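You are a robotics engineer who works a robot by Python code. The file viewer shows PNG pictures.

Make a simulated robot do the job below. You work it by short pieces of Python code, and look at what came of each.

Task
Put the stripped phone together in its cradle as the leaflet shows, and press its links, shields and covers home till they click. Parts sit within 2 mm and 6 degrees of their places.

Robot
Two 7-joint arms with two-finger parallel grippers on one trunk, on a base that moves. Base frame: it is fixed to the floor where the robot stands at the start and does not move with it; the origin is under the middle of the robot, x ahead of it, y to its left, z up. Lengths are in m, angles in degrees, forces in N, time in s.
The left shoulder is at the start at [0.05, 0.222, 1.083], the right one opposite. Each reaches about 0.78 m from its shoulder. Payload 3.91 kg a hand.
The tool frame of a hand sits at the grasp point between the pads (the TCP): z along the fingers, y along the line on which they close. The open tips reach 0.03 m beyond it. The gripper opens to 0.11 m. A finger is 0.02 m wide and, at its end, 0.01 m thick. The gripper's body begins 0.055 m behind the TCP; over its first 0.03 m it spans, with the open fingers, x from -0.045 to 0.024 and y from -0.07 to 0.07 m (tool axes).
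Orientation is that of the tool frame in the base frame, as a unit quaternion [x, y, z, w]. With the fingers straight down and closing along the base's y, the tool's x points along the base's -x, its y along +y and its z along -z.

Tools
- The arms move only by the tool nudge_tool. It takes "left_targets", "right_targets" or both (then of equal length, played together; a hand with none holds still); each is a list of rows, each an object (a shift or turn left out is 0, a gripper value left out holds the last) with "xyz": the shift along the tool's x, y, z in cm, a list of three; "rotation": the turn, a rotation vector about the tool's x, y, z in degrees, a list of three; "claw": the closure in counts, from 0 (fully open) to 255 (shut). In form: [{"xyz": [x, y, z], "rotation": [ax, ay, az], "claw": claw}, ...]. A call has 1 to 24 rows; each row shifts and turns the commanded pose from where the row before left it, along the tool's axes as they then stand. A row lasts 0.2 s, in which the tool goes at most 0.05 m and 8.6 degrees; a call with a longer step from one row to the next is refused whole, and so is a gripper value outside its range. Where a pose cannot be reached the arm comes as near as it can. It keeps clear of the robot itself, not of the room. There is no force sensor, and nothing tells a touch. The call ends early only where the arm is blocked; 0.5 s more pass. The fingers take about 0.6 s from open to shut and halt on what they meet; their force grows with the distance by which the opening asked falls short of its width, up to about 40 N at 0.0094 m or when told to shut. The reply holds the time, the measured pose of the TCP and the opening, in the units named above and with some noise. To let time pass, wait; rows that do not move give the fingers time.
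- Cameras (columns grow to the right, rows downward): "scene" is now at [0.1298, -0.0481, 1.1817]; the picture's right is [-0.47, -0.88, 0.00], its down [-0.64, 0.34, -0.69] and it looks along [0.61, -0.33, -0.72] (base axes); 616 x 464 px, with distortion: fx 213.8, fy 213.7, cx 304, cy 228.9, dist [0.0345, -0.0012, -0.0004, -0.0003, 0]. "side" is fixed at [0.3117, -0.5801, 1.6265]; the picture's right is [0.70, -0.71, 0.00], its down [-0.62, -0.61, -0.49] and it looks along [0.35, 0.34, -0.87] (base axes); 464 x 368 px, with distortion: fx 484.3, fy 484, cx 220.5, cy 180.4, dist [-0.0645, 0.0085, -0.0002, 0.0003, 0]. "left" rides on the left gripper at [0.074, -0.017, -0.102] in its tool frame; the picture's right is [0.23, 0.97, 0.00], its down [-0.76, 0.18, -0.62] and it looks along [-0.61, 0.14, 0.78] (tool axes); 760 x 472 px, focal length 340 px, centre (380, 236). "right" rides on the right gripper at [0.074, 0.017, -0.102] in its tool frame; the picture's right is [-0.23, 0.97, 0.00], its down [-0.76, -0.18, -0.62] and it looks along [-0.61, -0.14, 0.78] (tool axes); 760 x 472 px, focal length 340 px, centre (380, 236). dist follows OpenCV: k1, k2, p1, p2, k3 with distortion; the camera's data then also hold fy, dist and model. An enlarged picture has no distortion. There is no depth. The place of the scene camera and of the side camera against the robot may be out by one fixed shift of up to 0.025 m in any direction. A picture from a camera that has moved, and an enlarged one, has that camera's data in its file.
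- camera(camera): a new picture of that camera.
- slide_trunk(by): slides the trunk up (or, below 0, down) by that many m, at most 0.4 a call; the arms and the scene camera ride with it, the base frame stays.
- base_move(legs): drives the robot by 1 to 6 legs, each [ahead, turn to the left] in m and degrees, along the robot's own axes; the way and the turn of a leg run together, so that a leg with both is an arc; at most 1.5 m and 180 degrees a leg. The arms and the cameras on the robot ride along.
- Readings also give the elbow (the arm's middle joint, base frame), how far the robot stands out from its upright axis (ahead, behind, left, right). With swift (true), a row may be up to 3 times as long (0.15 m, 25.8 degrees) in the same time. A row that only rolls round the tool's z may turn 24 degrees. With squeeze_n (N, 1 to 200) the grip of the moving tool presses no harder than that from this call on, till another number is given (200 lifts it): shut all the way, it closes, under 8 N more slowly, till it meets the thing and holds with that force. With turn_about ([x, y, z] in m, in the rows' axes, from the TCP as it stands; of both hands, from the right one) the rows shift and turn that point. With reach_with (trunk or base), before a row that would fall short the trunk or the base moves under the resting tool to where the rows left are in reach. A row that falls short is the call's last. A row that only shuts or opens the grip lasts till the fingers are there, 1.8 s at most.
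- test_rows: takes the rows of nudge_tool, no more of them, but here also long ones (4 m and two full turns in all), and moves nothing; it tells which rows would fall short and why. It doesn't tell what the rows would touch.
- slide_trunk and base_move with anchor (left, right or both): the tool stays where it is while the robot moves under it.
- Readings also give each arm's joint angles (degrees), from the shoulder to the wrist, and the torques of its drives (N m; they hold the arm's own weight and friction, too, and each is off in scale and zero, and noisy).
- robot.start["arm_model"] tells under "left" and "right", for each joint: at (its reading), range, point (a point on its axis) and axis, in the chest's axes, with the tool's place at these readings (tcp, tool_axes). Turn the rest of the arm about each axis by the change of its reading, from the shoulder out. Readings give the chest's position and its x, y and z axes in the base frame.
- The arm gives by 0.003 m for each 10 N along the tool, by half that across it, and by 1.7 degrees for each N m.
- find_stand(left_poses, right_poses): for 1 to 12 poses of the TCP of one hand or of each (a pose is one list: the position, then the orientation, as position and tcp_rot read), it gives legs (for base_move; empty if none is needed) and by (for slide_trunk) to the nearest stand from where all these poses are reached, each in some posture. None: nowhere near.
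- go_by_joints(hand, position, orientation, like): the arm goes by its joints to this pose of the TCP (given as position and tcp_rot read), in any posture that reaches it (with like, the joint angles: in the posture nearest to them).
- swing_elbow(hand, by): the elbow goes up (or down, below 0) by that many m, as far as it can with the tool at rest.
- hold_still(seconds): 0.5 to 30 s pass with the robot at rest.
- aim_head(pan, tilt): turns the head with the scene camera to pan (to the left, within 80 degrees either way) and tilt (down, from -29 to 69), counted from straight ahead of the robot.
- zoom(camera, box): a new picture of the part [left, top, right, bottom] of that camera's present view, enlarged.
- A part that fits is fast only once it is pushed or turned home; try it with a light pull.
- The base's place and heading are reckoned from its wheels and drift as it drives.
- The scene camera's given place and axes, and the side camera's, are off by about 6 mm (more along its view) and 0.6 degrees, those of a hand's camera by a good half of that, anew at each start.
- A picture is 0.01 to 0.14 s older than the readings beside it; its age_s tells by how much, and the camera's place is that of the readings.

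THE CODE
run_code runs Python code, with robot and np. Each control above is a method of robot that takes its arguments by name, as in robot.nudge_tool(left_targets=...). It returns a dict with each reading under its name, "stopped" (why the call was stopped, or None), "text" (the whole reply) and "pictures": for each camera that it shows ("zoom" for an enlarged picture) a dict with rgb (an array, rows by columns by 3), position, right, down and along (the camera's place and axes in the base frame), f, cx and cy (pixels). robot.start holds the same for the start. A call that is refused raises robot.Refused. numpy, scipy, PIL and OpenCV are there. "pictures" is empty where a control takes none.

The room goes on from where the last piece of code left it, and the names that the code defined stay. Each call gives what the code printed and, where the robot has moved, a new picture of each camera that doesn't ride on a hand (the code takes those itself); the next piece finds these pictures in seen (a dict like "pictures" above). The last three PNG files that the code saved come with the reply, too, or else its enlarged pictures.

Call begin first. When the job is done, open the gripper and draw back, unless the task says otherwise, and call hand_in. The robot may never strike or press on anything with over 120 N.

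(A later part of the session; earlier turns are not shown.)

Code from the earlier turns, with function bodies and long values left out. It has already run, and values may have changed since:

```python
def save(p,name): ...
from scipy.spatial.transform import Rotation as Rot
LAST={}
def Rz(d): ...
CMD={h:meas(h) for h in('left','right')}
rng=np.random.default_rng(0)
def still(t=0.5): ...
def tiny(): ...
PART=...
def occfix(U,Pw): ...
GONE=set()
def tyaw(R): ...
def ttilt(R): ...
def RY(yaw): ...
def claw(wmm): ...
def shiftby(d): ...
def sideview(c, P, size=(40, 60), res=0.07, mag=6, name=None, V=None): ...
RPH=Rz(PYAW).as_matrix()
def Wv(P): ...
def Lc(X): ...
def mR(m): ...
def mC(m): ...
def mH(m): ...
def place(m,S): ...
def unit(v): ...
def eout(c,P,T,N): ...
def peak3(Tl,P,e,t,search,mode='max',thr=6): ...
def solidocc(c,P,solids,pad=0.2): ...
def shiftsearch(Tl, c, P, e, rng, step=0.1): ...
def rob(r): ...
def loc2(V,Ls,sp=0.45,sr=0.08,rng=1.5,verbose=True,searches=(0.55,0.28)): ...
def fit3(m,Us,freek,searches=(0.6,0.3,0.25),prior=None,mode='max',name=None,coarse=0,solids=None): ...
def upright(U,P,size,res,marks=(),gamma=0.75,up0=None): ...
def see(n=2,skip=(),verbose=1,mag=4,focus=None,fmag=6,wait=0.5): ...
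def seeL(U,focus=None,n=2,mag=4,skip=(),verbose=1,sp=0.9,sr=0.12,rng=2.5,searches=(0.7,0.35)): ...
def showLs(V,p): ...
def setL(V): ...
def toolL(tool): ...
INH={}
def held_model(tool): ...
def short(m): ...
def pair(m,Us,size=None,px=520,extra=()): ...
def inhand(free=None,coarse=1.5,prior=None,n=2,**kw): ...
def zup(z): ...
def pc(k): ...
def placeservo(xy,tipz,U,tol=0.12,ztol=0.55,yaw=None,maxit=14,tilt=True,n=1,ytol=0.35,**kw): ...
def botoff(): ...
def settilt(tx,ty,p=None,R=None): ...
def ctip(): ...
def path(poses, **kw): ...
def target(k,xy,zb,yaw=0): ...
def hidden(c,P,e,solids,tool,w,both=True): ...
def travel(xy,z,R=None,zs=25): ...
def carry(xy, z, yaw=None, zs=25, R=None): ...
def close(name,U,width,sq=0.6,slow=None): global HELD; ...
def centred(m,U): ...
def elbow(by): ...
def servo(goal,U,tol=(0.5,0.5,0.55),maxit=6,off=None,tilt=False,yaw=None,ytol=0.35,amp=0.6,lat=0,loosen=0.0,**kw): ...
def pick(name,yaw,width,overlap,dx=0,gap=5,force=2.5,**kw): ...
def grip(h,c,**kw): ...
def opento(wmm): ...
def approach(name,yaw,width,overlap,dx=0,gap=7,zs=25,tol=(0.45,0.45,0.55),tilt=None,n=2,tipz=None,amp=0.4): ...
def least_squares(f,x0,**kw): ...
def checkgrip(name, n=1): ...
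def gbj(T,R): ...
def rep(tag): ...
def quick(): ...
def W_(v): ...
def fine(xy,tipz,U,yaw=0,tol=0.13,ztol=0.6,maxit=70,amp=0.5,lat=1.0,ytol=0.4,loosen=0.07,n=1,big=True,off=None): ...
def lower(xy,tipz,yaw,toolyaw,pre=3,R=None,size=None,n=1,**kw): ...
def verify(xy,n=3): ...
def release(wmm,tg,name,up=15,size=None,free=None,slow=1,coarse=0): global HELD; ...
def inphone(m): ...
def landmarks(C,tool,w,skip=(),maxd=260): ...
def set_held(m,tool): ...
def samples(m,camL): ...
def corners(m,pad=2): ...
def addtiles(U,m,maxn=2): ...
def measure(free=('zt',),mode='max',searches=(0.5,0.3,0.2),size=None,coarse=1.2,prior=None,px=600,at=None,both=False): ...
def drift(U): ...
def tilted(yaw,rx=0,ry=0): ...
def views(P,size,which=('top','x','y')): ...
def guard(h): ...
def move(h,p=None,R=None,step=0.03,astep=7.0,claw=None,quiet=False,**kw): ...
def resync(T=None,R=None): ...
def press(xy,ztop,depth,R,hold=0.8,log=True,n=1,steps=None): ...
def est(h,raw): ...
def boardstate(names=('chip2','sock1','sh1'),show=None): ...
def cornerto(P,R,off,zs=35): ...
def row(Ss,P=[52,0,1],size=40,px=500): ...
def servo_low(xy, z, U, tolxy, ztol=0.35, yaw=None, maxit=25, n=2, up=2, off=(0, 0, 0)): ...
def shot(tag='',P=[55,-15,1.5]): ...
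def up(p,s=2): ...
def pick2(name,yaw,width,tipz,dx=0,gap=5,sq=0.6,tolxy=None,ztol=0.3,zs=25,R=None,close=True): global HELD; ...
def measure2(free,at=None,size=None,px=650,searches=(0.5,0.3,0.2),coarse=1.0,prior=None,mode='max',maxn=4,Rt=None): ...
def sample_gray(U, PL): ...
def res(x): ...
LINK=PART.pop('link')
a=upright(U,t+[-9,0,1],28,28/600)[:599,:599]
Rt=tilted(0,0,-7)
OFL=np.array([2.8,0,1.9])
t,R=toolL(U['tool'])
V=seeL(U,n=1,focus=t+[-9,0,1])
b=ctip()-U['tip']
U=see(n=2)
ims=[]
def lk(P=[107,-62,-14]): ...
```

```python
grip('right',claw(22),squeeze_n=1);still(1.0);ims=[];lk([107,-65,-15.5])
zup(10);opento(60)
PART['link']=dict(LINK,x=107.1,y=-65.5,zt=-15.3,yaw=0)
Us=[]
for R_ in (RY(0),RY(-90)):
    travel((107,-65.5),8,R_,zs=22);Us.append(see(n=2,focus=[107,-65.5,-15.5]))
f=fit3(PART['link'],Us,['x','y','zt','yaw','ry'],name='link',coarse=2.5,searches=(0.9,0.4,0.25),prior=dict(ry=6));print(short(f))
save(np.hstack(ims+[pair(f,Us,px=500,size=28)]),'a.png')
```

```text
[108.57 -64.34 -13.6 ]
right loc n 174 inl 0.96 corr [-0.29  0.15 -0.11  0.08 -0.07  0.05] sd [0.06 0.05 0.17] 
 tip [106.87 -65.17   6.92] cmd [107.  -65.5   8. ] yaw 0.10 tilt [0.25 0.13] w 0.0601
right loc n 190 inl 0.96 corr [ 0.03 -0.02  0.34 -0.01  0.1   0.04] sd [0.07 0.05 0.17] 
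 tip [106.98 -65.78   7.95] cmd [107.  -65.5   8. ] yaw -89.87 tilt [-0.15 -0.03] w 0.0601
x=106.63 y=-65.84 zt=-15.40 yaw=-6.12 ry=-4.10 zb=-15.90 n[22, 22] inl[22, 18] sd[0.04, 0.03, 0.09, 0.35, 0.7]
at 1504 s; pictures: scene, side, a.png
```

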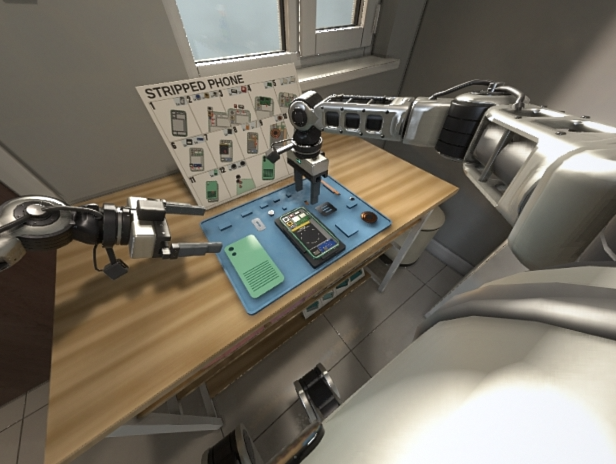

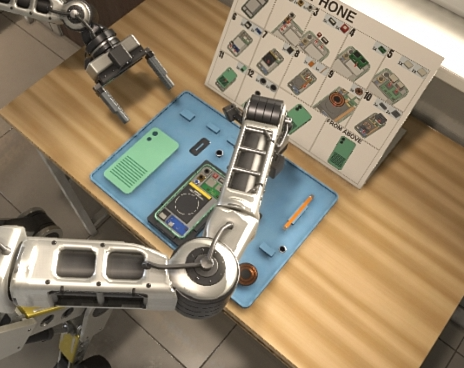

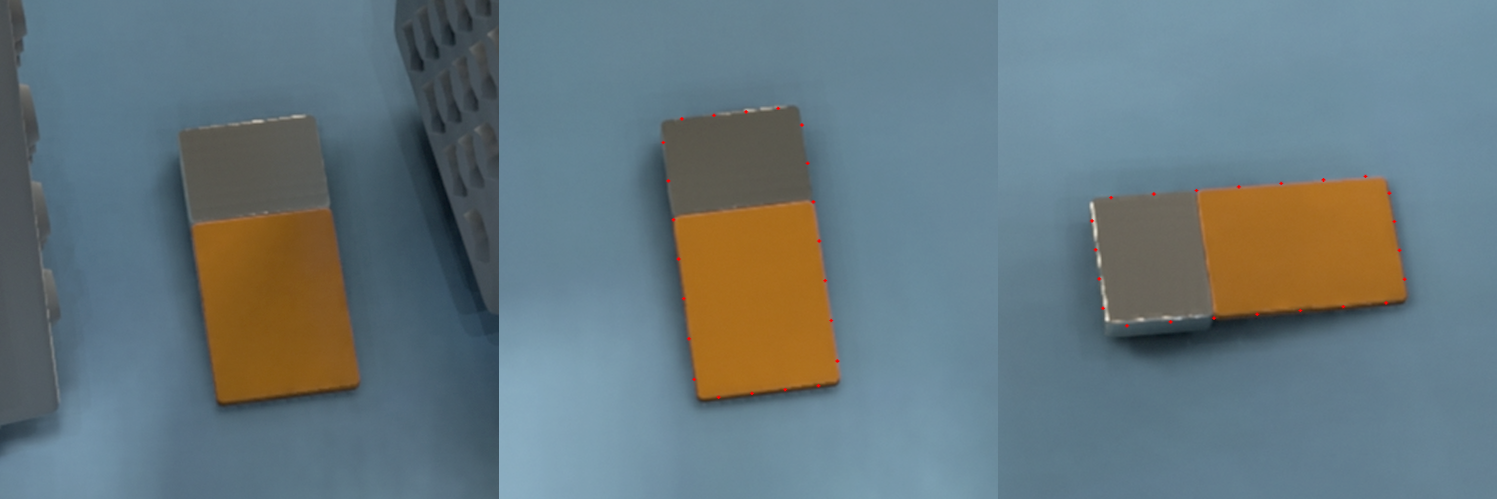

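```python
PART['link']=dict(f);yw=f['yaw'];ax=np.array([np.cos(np.radians(yw)),np.sin(np.radians(yw))])
xy=np.array([f['x'],f['y']])+ax*1.0
opento(12.5);print(LAST['right_width'])
travel(xy,-8,RY(yw),zs=15);U=see(n=3)
U=servo([*xy,-13],U,tol=(0.6,0.5,0.7),yaw=yw,n=3)
U=servo([*xy,-16],U,tol=(0.6,0.5,0.55),yaw=yw,n=3,maxit=4)
for i in range(3):
    z0=U['tip'][2];path([(ctip()+[0,0,-1],CMD['right'][1],1)]);U=see(n=3,verbose=0);print(U['tip'].round(2),ctip().round(2),ttilt(U['tool'][1]).round(2),U['sd'].round(2),LAST['right_joint torques'][:4])
    if i>0 and abs(U['tip'][2]-z0)<0.3: break
ZM=U['tip'][2];path([(ctip()+[0,0,3],CMD['right'][1],2)]);U=see(n=3);tiny()
```

```text
0.0121
right loc n 172 inl 0.95 corr [ 0.02 -0.43  0.23  0.13 -0.06  0.01] sd [0.04 0.03 0.06] 
 tip [106.89 -65.83  -7.83] cmd [107.62 -65.94  -8.  ] yaw -6.13 tilt [0.14 0.19] w 0.0121
  servo 1 ok err [ 0.55 -0.24 -0.04] yawerr -0.03 tip [107.07 -65.7  -12.96] tilt [0.1 0.1] n 164 inl 0.93 sd [0.04 0.03 0.07] 
  servo 1 ok err [ 0.56 -0.23 -0.01] yawerr -0.02 tip [107.07 -65.71 -15.99] tilt [0.  0.1] n 159 inl 0.93 sd [0.04 0.03 0.07] 
[107.91 -66.09 -17.4 ] [108.44 -66.52 -17.  ] [0.04 0.22] [0.04 0.03 0.06] [12.06, 1.58, 5.22, 0.2]
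[107.94 -66.11 -17.45] [108.44 -66.52 -18.  ] [0.04 0.19] [0.04 0.03 0.06] [11.17, 1.05, 4.5, 0.02]
right loc n 172 inl 0.94 corr [-0.44 -0.48  0.22  0.16 -0.06  0.  ] sd [0.04 0.03 0.06] 
 tip [107.68 -66.06 -15.26] cmd [108.44 -66.52 -15.  ] yaw -6.14 tilt [0.1  0.19] w 0.0121
at 1515 s; pictures: scene, side, t.png
```

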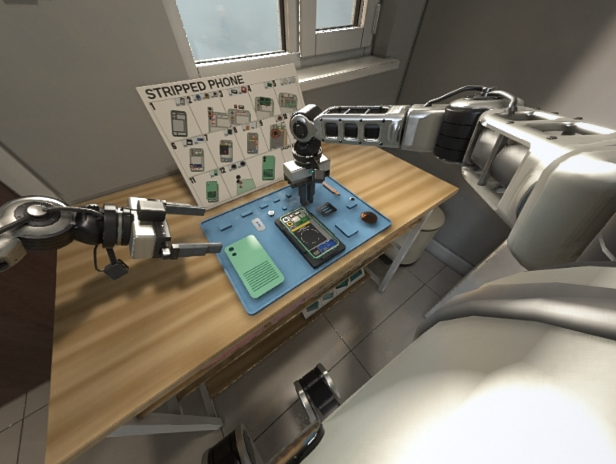

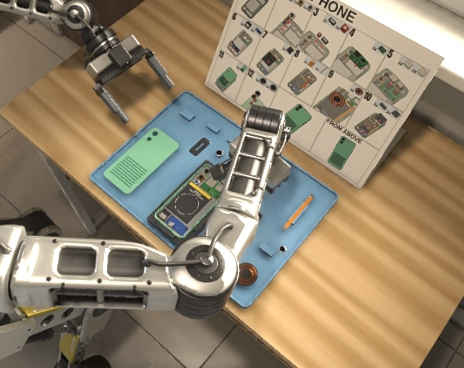

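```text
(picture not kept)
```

```python
def servo_low(xy,z,U,tolxy,ztol=0.35,yaw=None,maxit=25,n=2,up=2,off=(0,0,0),amp=0.4,ytol=0.45,tilt=None):
    Rb=CMD['right'][1];bias=[];tolxy=np.broadcast_to(tolxy,2)
    for it in range(maxit):
        t,R=toolL(U['tool']);e=np.r_[xy,z]-(t+R@np.array(off,float));ey=0 if yaw is None else (yaw-tyaw(U['tool'][1])+180)%360-180
        U['ok']=bool((np.abs(e[:2])<=tolxy).all() and abs(e[2])<=ztol and abs(ey)<ytol and (tilt is None or np.abs(ttilt(U['tool'][1])).max()<=tilt))
        if U['ok']: break
        bias.append(ctip()+e);T=np.mean(bias[-6:],0)
        if abs(ey)>ytol: Rb=Rz(ey*0.6)*Rb
        w=lambda s:Rot.from_rotvec(RPH@np.radians([*(rng.uniform(-1,1,2)*amp*s),0]))*Rb;R1=w(1)
        a=rng.uniform(0,2*np.pi);q=np.array([np.cos(a),np.sin(a),0])*0.6
        path([(T+q+[0,0,up],w(3),1),(T+[0,0,up],R1,1),(T+[0,0,up],R1,1),(T,R1,2)]);U=see(n=n,verbose=0)
    print('  low',it,U['ok'],'err',e.round(2),'yawerr %.2f'%ey,'tip',U['tip'].round(2),'tilt',ttilt(U['tool'][1]).round(1),'inl %.2f'%U['inl'],'sd',U['sd'].round(2));return U
g=fit3(PART['link'],[U],['x','y','yaw'],name='link',searches=(0.5,0.25));print(short(g))
U=servo_low(xy,-17.17,U,(1.0,0.22),ztol=0.17,yaw=yw,maxit=60,n=3,tilt=0.45)
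if U['ok']:
    grip('right',255,squeeze_n=1);still(1.0);print(LAST['right_width'])
    U=see(n=3);save(pair(PART['link'],[U],px=700,size=28),'a.png')
else: tiny()
```

```text
x=106.47 y=-65.67 zt=-15.40 yaw=-6.05 ry=-4.10 zb=-15.90 n[17] inl[17] sd[0.06, 0.04, 0.46]
  low 13 True err [ 0.41 -0.15  0.16] yawerr -0.09 tip [107.21 -65.8  -17.33] tilt [-0.3 -0.2] inl 0.94 sd [0.04 0.03 0.06]
0.0073
right loc n 157 inl 0.93 corr [ 0.37  0.65  0.16  0.02 -0.01  0.09] sd [0.04 0.03 0.07] 
 tip [106.59 -66.63 -16.87] cmd [108.15 -66.24 -17.22] yaw -6.04 tilt [-0.23 -0.29] w 0.0073
at 1541 s; pictures: scene, side, a.png
```

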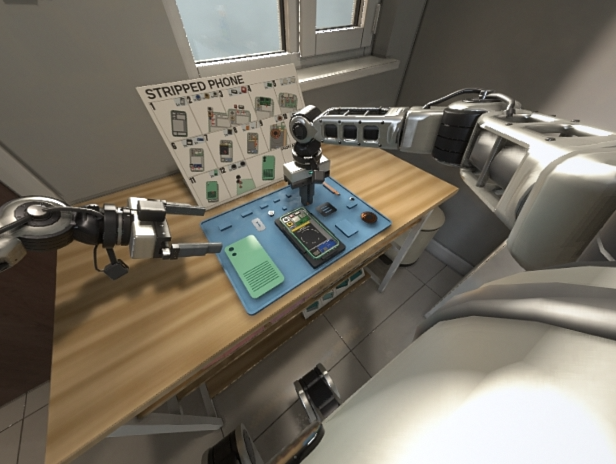

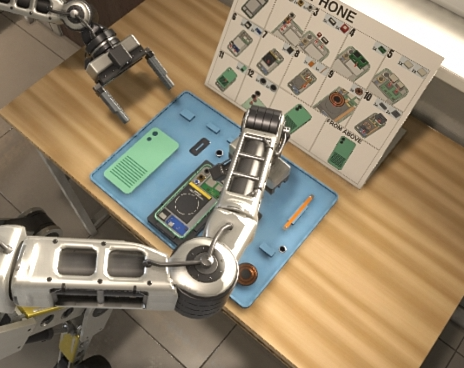

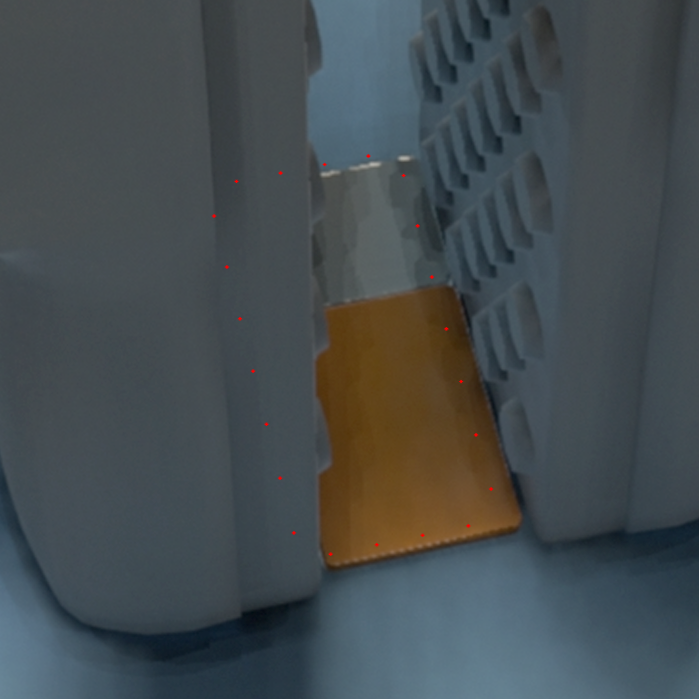

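```python
HELD='link';g=fit3(dict(PART['link'],x=106.1,y=-66.55),[U],['x','y'],name='link',searches=(0.7,0.3));print(short(g));set_held(g,U['tool']);print(INH['off'])
path([(ctip()+[0,0,4],CMD['right'][1],4)]);U=see(n=1,verbose=0);save(pair(held_model(U['tool']),[U],px=500,size=28),'b.png');print(LAST['right_width'])
U,V,f=measure2(['x','y','zt','rx','ry'],at=(55,0,26,-90),size=28,px=700,prior=dict(rx=4,ry=4));print(LAST['right_width'])
```

```text
x=106.00 y=-66.53 zt=-15.40 yaw=-6.12 ry=-4.10 zb=-15.90 n[6] inl[6] sd[0.23, 1.99]
[ 0.5982  0.0364 -1.2112]
0.0073
right loc n 317 inl 0.95 corr [-0.85 -0.22 -0.31  0.04  0.11  0.08] sd [0.02 0.03 0.07] 
 tip [53.21  0.42 25.27] cmd [55. -0. 26.] yaw -89.79 tilt [-0.1   0.12] w 0.0073
left loc n 293 inl 0.88 corr [-0.42 -0.4  -1.12  0.05 -0.11  0.08] sd [0.43 0.33 0.25] 
pred x=53.24 y=1.01 zt=26.73 yaw=-89.88 rx=-4.15 ry=-0.65 zb=26.23
fit  x=53.24 y=1.32 zt=27.44 yaw=-89.88 rx=-4.19 ry=-0.63 zb=26.94 n[6, 7] inl[6, 7] sd[2.0, 0.07, 0.05, 0.31, 1.24] t=0.50 sticks out -1.67
0.0073
at 1546 s; pictures: scene, side, b.png, a.png
```

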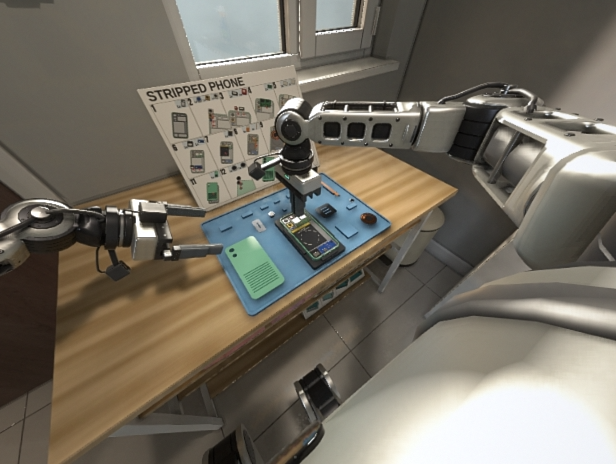

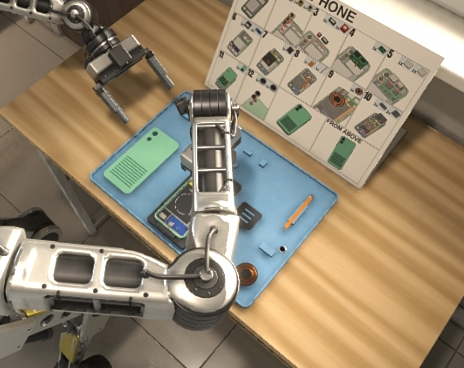

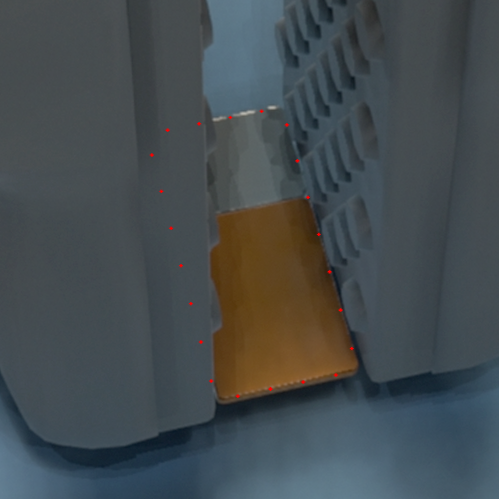

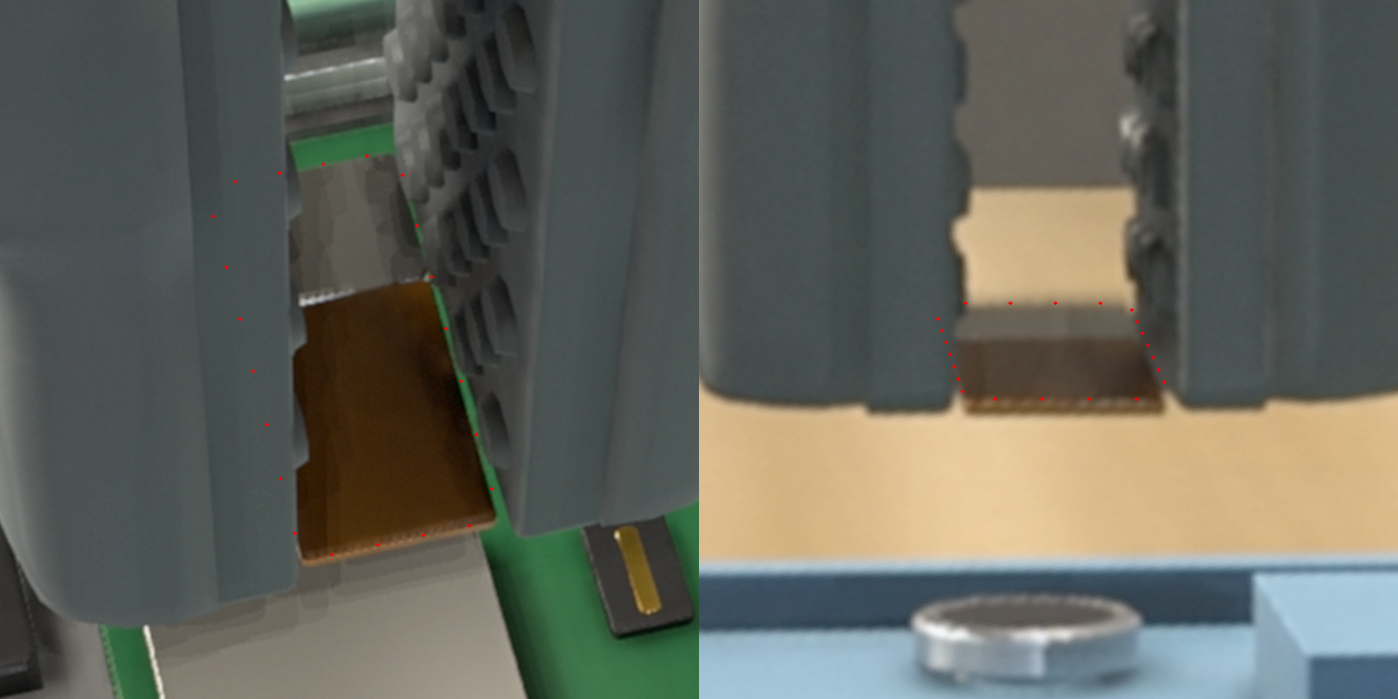

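```python
g=fit3(dict(f,rx=-6.3,zt=27.14),[U],['y'],name='link',searches=(0.5,0.25));print(short(g))
set_held(g,U['tool']);print(INH['off'])
# connector's bottom centre in the tool frame
t,R=toolL(U['tool']);OFC=(mC(g)+mR(g)@np.array([5.48,0,0.25-1.75])-t)@R;print(OFC)
xy=np.array([PART['sock1']['x'],PART['sock1']['y']]);Rt=tilted(0,0,6)
o=RPH.T@Rt.apply(OFC);travel(xy-o[:2],10,Rt);U=see(n=2)
U=servo([*(xy-o[:2]),4.7],U,tol=(0.6,0.6,0.7),n=2)
U=fine(xy,1.8,U,yaw=0,tol=0.17,ztol=0.38,ytol=0.6,n=2,off=OFC,amp=0.4,big=False)
t,R=toolL(U['tool']);print((t+R@OFC).round(2),short(held_model(U['tool'])))
V=seeL(U,n=1);save(pair(held_model(U['tool']),[U,V],size=30,px=700),'a.png');print(LAST['right_width'])
```

```text
x=53.24 y=1.07 zt=27.14 yaw=-89.88 rx=-6.30 ry=-0.63 zb=26.64 n[6] inl[4] sd[0.07]
[ 0.6597  0.0275 -1.6187]
[-4.9537  0.0329 -0.741 ]
right loc n 148 inl 0.99 corr [-0.49 -0.09  0.32  0.    0.04 -0.02] sd [0.05 0.02 0.07] 
 tip [32.77  1.22  9.88] cmd [34.33  0.58 10.  ] yaw 0.00 tilt [-6.17  0.03] w 0.0073
  servo 4 ok err [-0.05  0.59 -0.22] yawerr 0.00 tip [34.39 -0.01  4.92] tilt [-6.1 -0. ] n 144 inl 0.99 sd [0.05 0.02 0.07] 
  fine 7 ok err [ 0.16 -0.16 -0.2 ] yawerr 0.14 tip [34.18  0.74  2.  ] tilt [-5.5  0.2] n 138 inl 0.98 sd [0.05 0.02 0.07] 
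[39.18  0.77  2.27] x=33.68 y=0.77 zt=3.93 yaw=-0.14 rx=0.88 ry=-0.95 zb=3.43 n[6] inl[4] sd[0.07]
left loc n 257 inl 0.86 corr [-0.57 -0.33 -1.19  0.06 -0.09  0.13] sd [0.46 0.34 0.25] 
0.0073
at 1564 s; pictures: scene, side, a.png
```

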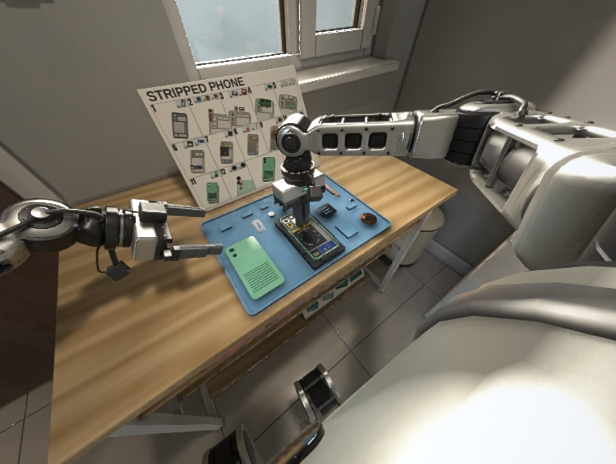

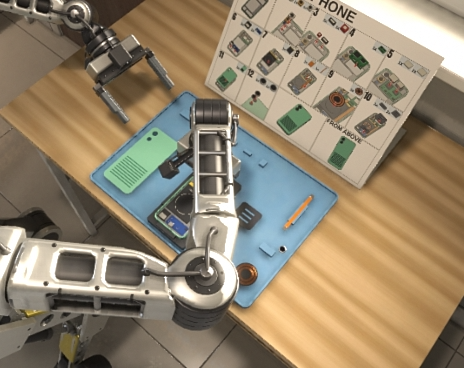

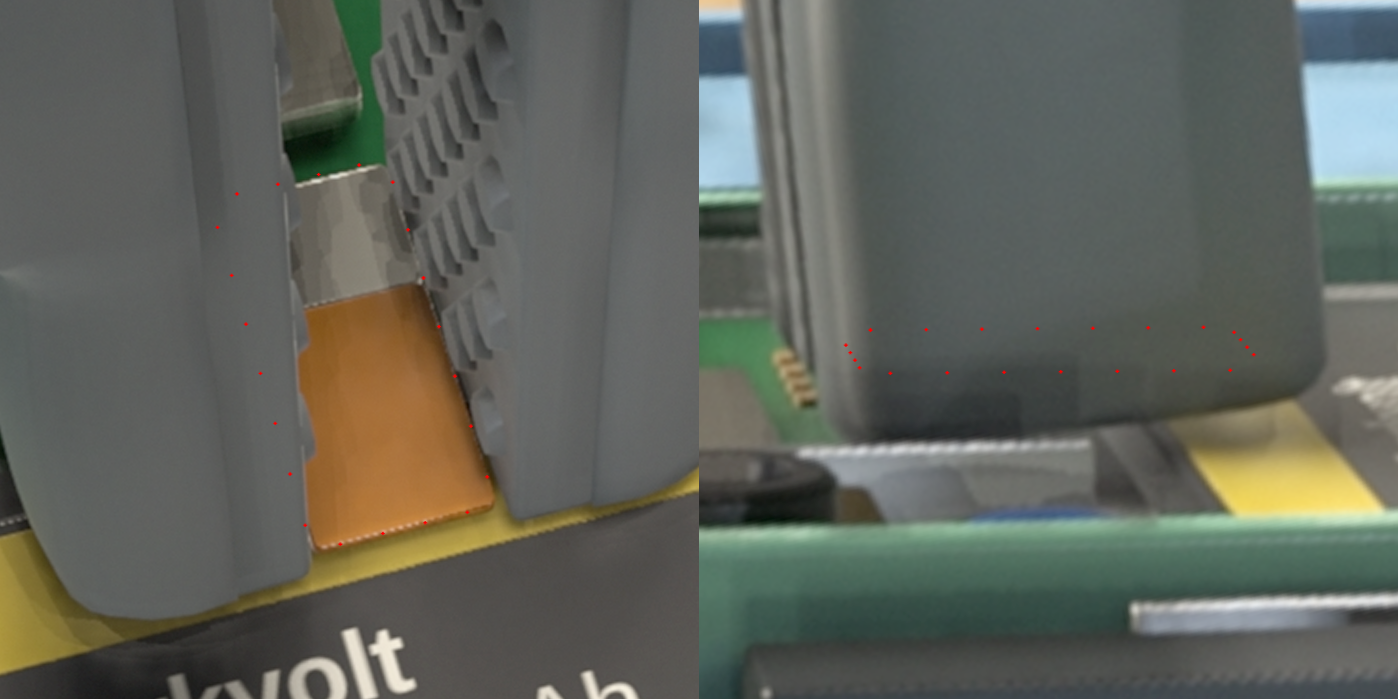

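```python
tg=dict(LINK,x=xy[0]-5.48,y=xy[1],zt=2.85,yaw=0,rx=0,ry=0);tg.pop('q',None)
grip('right',claw(11),squeeze_n=1);still(1.0);print(LAST['right_width']);shiftby([0,0,20]);HELD=None;PART['link']=tg;GONE.add('sock1')
opento(110)
Us=views([34,0.6,2.8],(20,12),which=('top','x','y'))
f=fit3(tg,Us,['x','y','zt','yaw','rx','ry'],name='link',searches=(0.8,0.3,0.2));print(short(tg));print(short(f))
save(pair(f,Us,px=400,size=26),'a.png')
```

```text
0.0101
right loc n 279 inl 0.94 corr [0.01 0.19 0.36 0.   0.02 0.18] sd [0.04 0.05 0.06] 
 tip [ 56.39 -11.48  34.71] cmd [ 56.  -11.4  35. ] yaw 0.28 tilt [-23.21  -0.07] w 0.11
right loc n 279 inl 0.96 corr [-0.18 -0.21  0.61  0.03  0.02  0.16] sd [0.04 0.04 0.06] 
 tip [38.31  1.14 35.13] cmd [39.   0.6 35. ] yaw 0.30 tilt [-0.07 -0.11] w 0.11
right loc n 318 inl 0.95 corr [-0.43  0.48  0.38 -0.08  0.04  0.06] sd [0.03 0.03 0.06] 
 tip [33.66 -4.73 34.76] cmd [34.  -4.4 35. ] yaw -89.84 tilt [ 0.   -0.15] w 0.11
left loc n 279 inl 0.88 corr [-0.3  -0.41 -1.13  0.06 -0.1   0.07] sd [0.44 0.33 0.24] 
x=33.86 y=0.62 zt=2.85 yaw=0.00 rx=0.00 ry=0.00 zb=2.35 
x=33.47 y=0.73 zt=3.04 yaw=0.17 rx=2.06 ry=0.32 zb=2.54 n[22, 22, 22, 19] inl[20, 20, 22, 17] sd[0.03, 0.03, 0.04, 0.29, 0.52, 0.37]
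at 1575 s; pictures: scene, side, a.png
```

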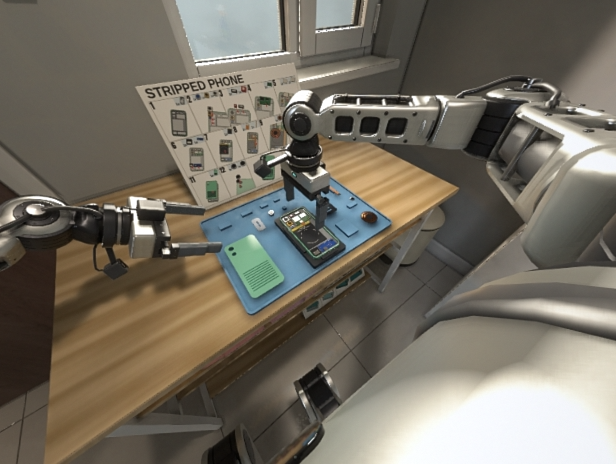

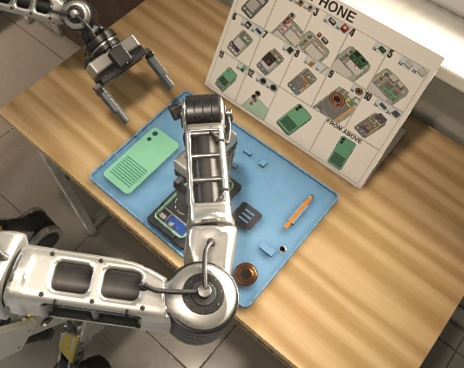

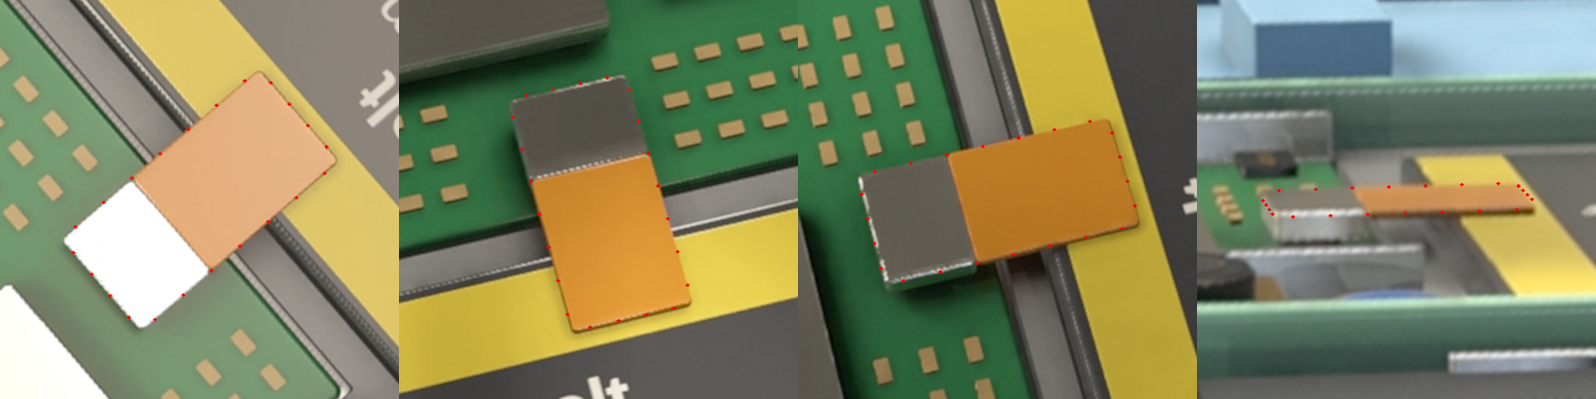

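```python
PART['link']=dict(f,rx=0,ry=0);L0=dict(f)
U=press([35.3,0.7],2.4,5.5,tilted(0,0,0.8),steps=[0,1,2,3,4,5.5])
zup(30);opento(110)
Us=views([34,0.6,2.8],(20,12),which=('top','x','y'))
f=fit3(PART['link'],Us,['x','y','zt','yaw','rx','ry'],name='link',searches=(0.8,0.3,0.2));print(short(L0));print(short(f))
save(pair(f,Us,px=400,size=26),'a.png')
```

```text
servo 1 ok err [ 0.37  0.31 -0.17] yawerr 0.00 tip [34.93  0.39  4.57] tilt [-0.5 -0.1] n 166 inl 0.99 sd [0.05 0.02 0.06] 
  over 0.0 tip [35.15 -0.98  2.65] F~0.8 dtq [ 0.  -0.4 -0.  -0. ] inl 0.98
  over 1.0 tip [35.3  -0.91  2.73] F~4.4 dtq [-1.4 -0.4 -1.   0.4] inl 0.97
  over 2.0 tip [35.31 -0.91  2.67] F~7.6 dtq [-2.4 -0.9 -1.8  0.1] inl 0.97
  over 3.0 tip [35.34 -0.9   2.63] F~10.8 dtq [-2.7 -0.8 -2.1 -0.6] inl 0.98
  over 4.0 tip [35.32 -0.9   2.64] F~14.1 dtq [-2.6 -0.6 -2.  -0.5] inl 0.98
  over 5.5 tip [35.33 -0.9   2.58] F~18.9 dtq [-3.9 -1.  -2.9 -0.8] inl 0.98
right loc n 279 inl 0.94 corr [-0.3   0.4   0.17  0.03  0.02  0.08] sd [0.04 0.05 0.06] 
 tip [ 55.65 -11.58  34.1 ] cmd [ 56.  -11.4  35. ] yaw 0.20 tilt [-23.26  -0.1 ] w 0.1098
right loc n 279 inl 0.94 corr [-0.3  -0.46  0.14  0.06  0.02  0.08] sd [0.04 0.04 0.06] 
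 tip [37.94  0.46 33.93] cmd [39.   0.6 35. ] yaw 0.27 tilt [-0.09  0.17] w 0.1098
right loc n 322 inl 0.96 corr [-0.59  0.01  0.25 -0.04  0.08 -0.01] sd [0.03 0.03 0.05] 
 tip [32.57 -4.62 34.57] cmd [34.  -4.4 35. ] yaw -89.92 tilt [-0.01 -0.09] w 0.1098
left loc n 280 inl 0.89 corr [-0.43 -0.4  -1.06  0.07 -0.11  0.06] sd [0.43 0.33 0.24] 
x=33.47 y=0.73 zt=3.04 yaw=0.17 rx=2.06 ry=0.32 zb=2.54 n[22, 22, 22, 19] inl[20, 20, 22, 17] sd[0.03, 0.03, 0.04, 0.29, 0.52, 0.37]
x=33.68 y=0.42 zt=3.22 yaw=0.27 rx=1.53 ry=0.34 zb=2.72 n[22, 22, 22, 18] inl[20, 20, 22, 15] sd[0.03, 0.03, 0.04, 0.29, 0.58, 0.4]
at 1603 s; pictures: scene, side, a.png
```

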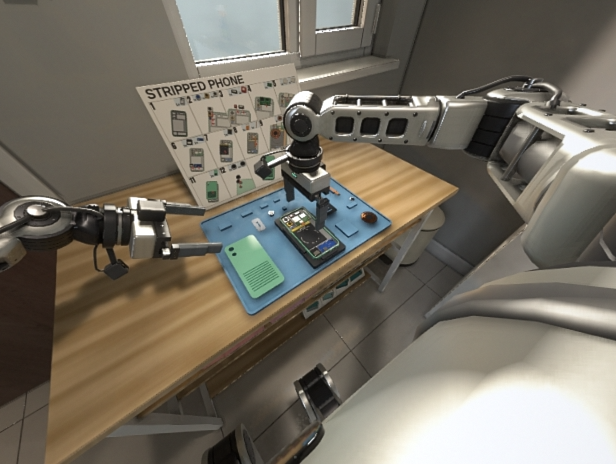

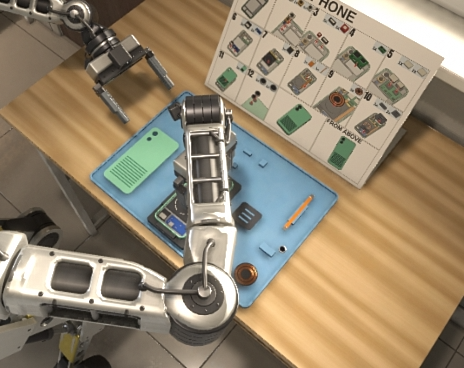

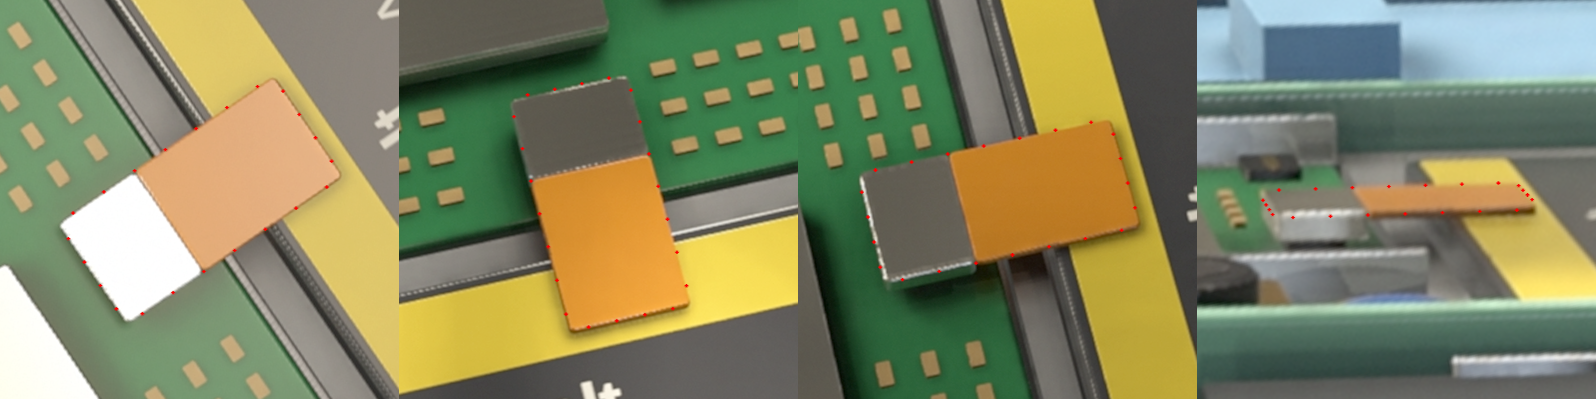

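```python
PART['link']=dict(f,rx=0,ry=0,b=0.1);GONE.discard('link')
st=boardstate(('sock2','sh1','sh2'))
for k in st: PART[k].update(x=st[k]['x'],y=st[k]['y'])
m=PART['flex'];FU=[]
for xy_,z_,R_ in (((76,-162.5),8,RY(-90)),((163,-162.5),8,RY(-90)),((120,-162.5),15,RY(-90))):
    travel(xy_,z_,R_,zs=30);U=see(n=2,focus=[xy_[0],xy_[1],-9.7]);FU.append(U)
addtiles(U,m,maxn=4)
zup(30);V=seeL(U,focus=[76,-162.5,-10],n=1);V2=seeL(U,focus=[150,-162.5,-10],n=1,verbose=0)
save(np.hstack([upright(FU[0],np.array([78,-162.5,-10]),26,26/700)[:699,:699],upright(FU[1],np.array([161,-162.5,-10]),26,26/700)[:699,:699]]),'b.png')
save(np.vstack([upright(FU[2],np.array([120,-162.5,-10]),110,110/1400)[450:950,:1399],np.hstack([upright(V,np.array([85,-162.5,-10]),50,50/700)[200:500,:699],upright(V2,np.array([150,-162.5,-10]),50,50/700)[200:500,:699],np.zeros((300,1,3),np.uint8)])[:,:1399]]),'c.png')
```

```text
right loc n 275 inl 0.96 corr [-0.44 -0.05 -0.19 -0.    0.02  0.11] sd [0.04 0.05 0.08] 
 tip [ 70.07 -17.26  33.97] cmd [ 71.  -17.6  35. ] yaw 0.32 tilt [-23.29  -0.15] w 0.1098
left loc n 305 inl 0.92 corr [-0.3  -0.52 -1.09  0.07 -0.1   0.03] sd [0.41 0.32 0.24] 
  sock2 x=39.31 y=-23.78 zt=1.04 yaw=-0.29 rx=0.00 ry=0.00 zb=0.20 n[16] inl[16] sd[0.05, 0.05, 1.3]
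  sh1 x=54.25 y=5.62 zt=2.55 yaw=0.02 rx=0.00 ry=0.00 zb=0.10 n[30] inl[22] sd[0.04, 0.04, 0.36]
  sh2 x=55.28 y=-15.39 zt=2.52 yaw=0.24 rx=0.00 ry=0.00 zb=0.12 n[22] inl[16] sd[0.05, 0.04, 0.5]
right loc n 78 inl 0.99 corr [-0.27  0.33  0.    0.11 -0.01  0.1 ] sd [0.08 0.08 0.17] 
 tip [  76.49 -162.41    7.97] cmd [  76.  -162.5    8. ] yaw -89.68 tilt [0.13 0.08] w 0.1098
right loc n 67 inl 0.99 corr [ 0.2   0.74 -0.01  0.05 -0.03 -0.06] sd [0.18 0.13 0.22] 
 tip [ 163.66 -161.74    7.9 ] cmd [ 163.  -162.5    8. ] yaw -89.77 tilt [0.16 0.09] w 0.1098
right loc n 69 inl 1.00 corr [ 0.2   0.72  0.66  0.05  0.03 -0.04] sd [0.16 0.1  0.22] 
 tip [ 119.79 -162.23   14.99] cmd [ 120.  -162.5   15. ] yaw -89.77 tilt [0.1  0.06] w 0.1098
left loc n 325 inl 0.89 corr [-0.2  -0.42 -1.4   0.02 -0.1   0.02] sd [0.4  0.3  0.23]
at 1618 s; pictures: scene, side, a.png, b.png, c.png
```

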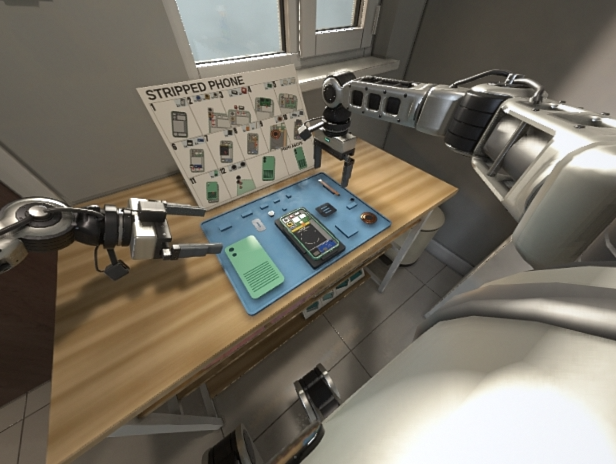

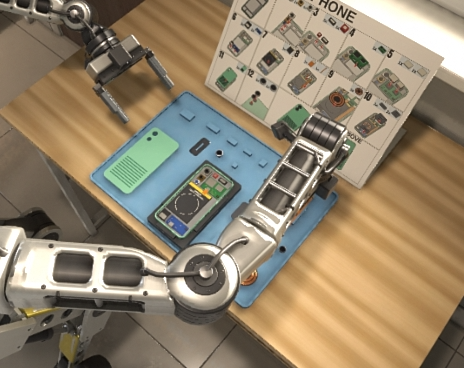

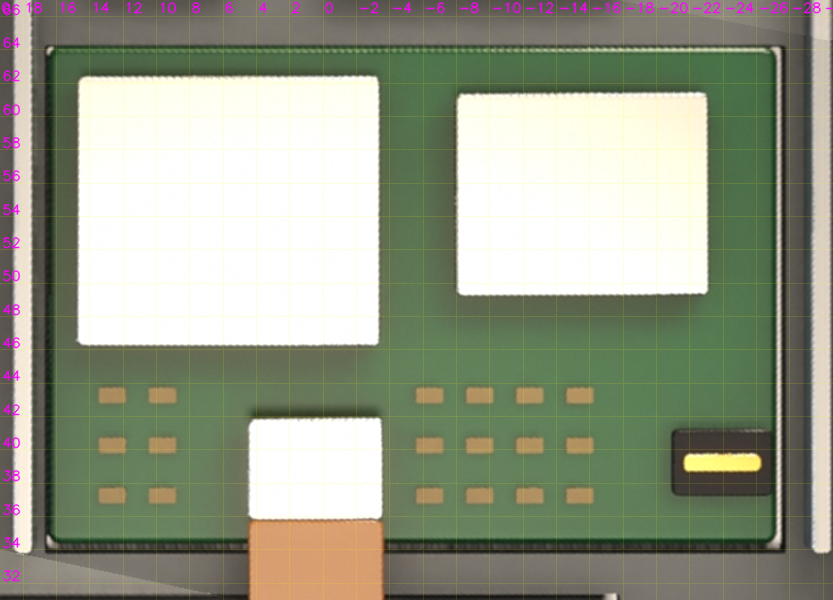

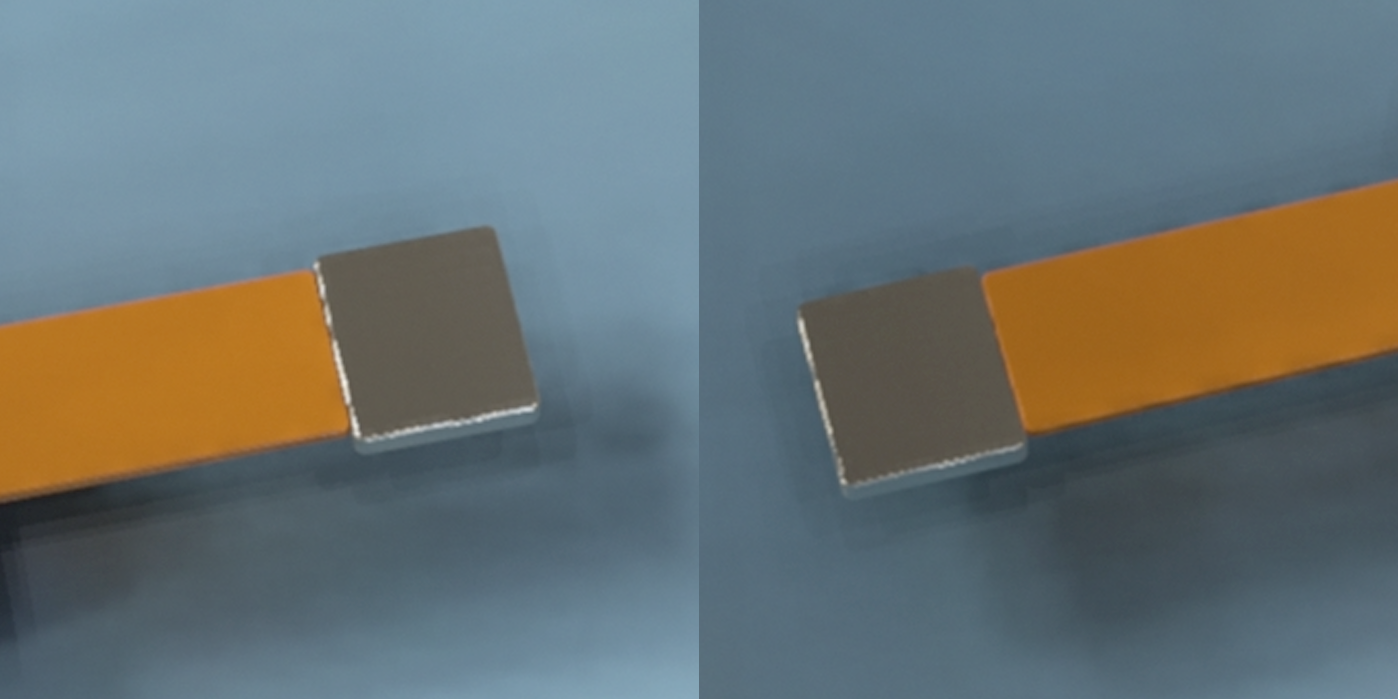

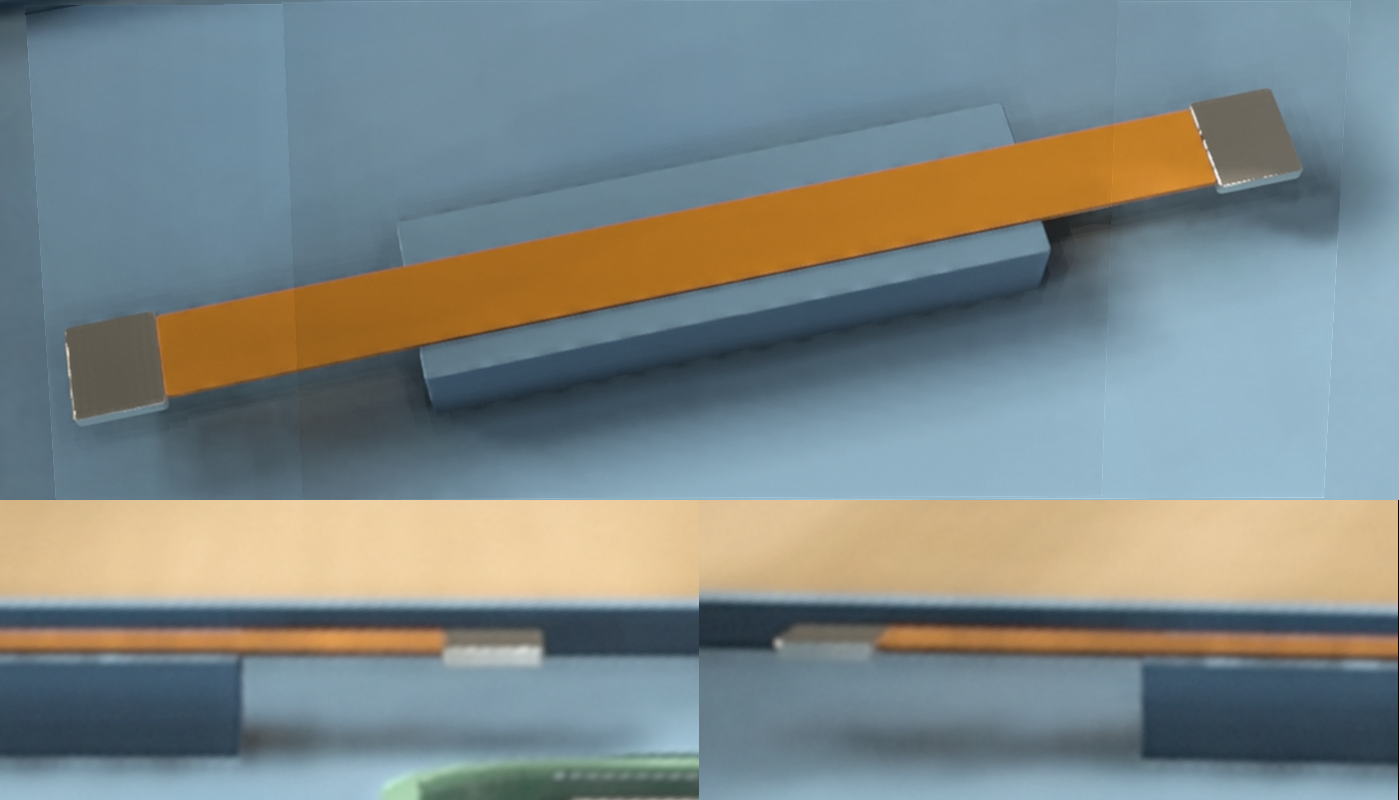

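```python
cs=[]
for x0,us in ((74.8,[FU[0],FU[2],V]),(164.8,[FU[1],FU[2],V2])):
    c=fit3(dict(x=x0,y=-162.57,yaw=0,lx=7,ly=8,zt=-9.5,t=1.4,b=0.1,cr=0.6),us,['x','y','zt','t','lx','ly'],solids=[],searches=(0.7,0.3,0.2),prior=dict(lx=0.3,ly=0.3,t=0.3));print(short(c),'t %.2f lx %.2f ly %.2f'%(c['t'],c['lx'],c['ly']));cs.append(c)
save(np.vstack([pair(cs[0],[FU[0],FU[2],V],size=16,px=400),pair(cs[1],[FU[1],FU[2],V2],size=16,px=400)]),'a.png')
```

```text
x=75.00 y=-162.25 zt=-9.09 yaw=0.00 zb=-10.44 n[16, 16, 12] inl[16, 16, 12] sd[0.03, 0.04, 0.06, 0.09, 0.06, 0.08] t 1.35 lx 6.63 ly 7.89
x=164.98 y=-162.38 zt=-9.11 yaw=0.00 zb=-10.45 n[6, 6, 8] inl[6, 6, 7] sd[0.14, 0.05, 0.06, 0.12, 0.2, 0.09] t 1.35 lx 7.00 ly 7.88
at 1618 s; pictures: a.png
```

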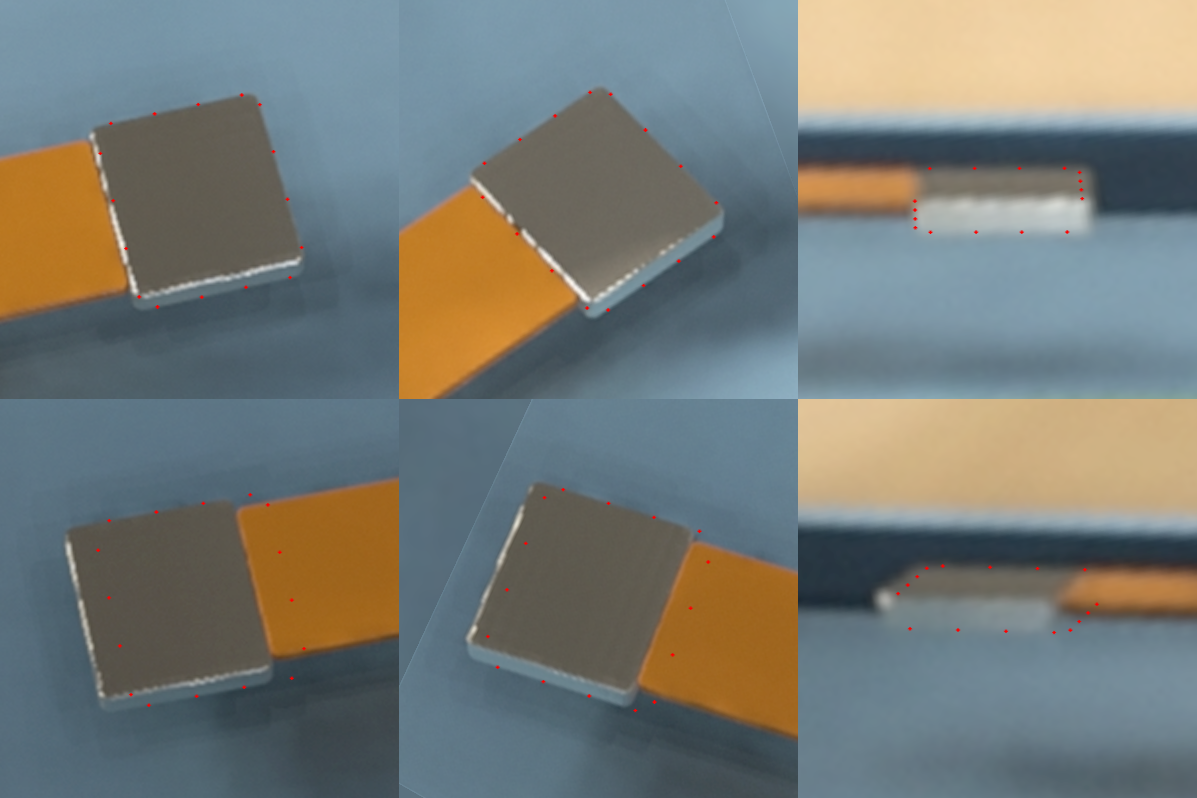

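```python
c=fit3(dict(cs[0],x=166.0,y=-162.35),[FU[1],FU[2],V2],['x','y','zt'],solids=[],searches=(0.7,0.3,0.2));print(short(c));cs[1]=c
FL=dict(x=(cs[0]['x']+cs[1]['x'])/2,y=(cs[0]['y']+cs[1]['y'])/2,yaw=np.degrees(np.arctan2(cs[1]['y']-cs[0]['y'],cs[1]['x']-cs[0]['x'])),lx=cs[1]['x']-cs[0]['x']+6.6,ly=7.0,zt=-9.15,t=0.55,cr=8,noaxis=[1],b=0.1);print(FL)
PART['flex']=FL;PART['fc0']=dict(cs[0],ly=7.9);PART['fc1']=dict(cs[1],ly=7.9)
xy=np.array([FL['x'],FL['y']+6.0])
opento(103);print(LAST['right_width'])
travel(xy,-1,RY(-90));U=see(n=3)
U=servo([*xy,-6.5],U,tol=(0.6,0.6,0.8),yaw=-90,n=3)
def ends(U,ms,size=24,px=600):
    for m in ms: addtiles(U,m,maxn=1)
    return np.hstack([upright(U,mC(m),size,size/px,[(m,(255,0,0))])[:px-1,:px-1] for m in ms[::-1]])
save(ends(U,cs),'a.png')
```

```text
x=166.12 y=-162.40 zt=-9.14 yaw=0.00 zb=-10.49 n[16, 11, 14] inl[16, 8, 12] sd[0.05, 0.04, 0.05]
{'x': np.float64(120.56213275317306), 'y': np.float64(-162.32583828848104), 'yaw': np.float64(-0.09244538158319852), 'lx': np.float64(97.71435119764351), 'ly': 7.0, 'zt': -9.15, 't': 0.55, 'cr': 8, 'noaxis': [1], 'b': 0.1}
0.1029
right loc n 85 inl 0.96 corr [ 0.05  0.63  0.24  0.04  0.04 -0.09] sd [0.13 0.1  0.19] 
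 tip [ 122.03 -156.98   -1.63] cmd [ 120.56 -156.33   -1.  ] yaw -89.74 tilt [0.18 0.07] w 0.1029
  servo 3 ok err [0.14 0.18 0.26] yawerr -0.23 tip [ 120.43 -156.5    -6.76] tilt [0.1 0.1] n 82 inl 0.96 sd [0.08 0.08 0.12]
at 1624 s; pictures: scene, side, a.png
```

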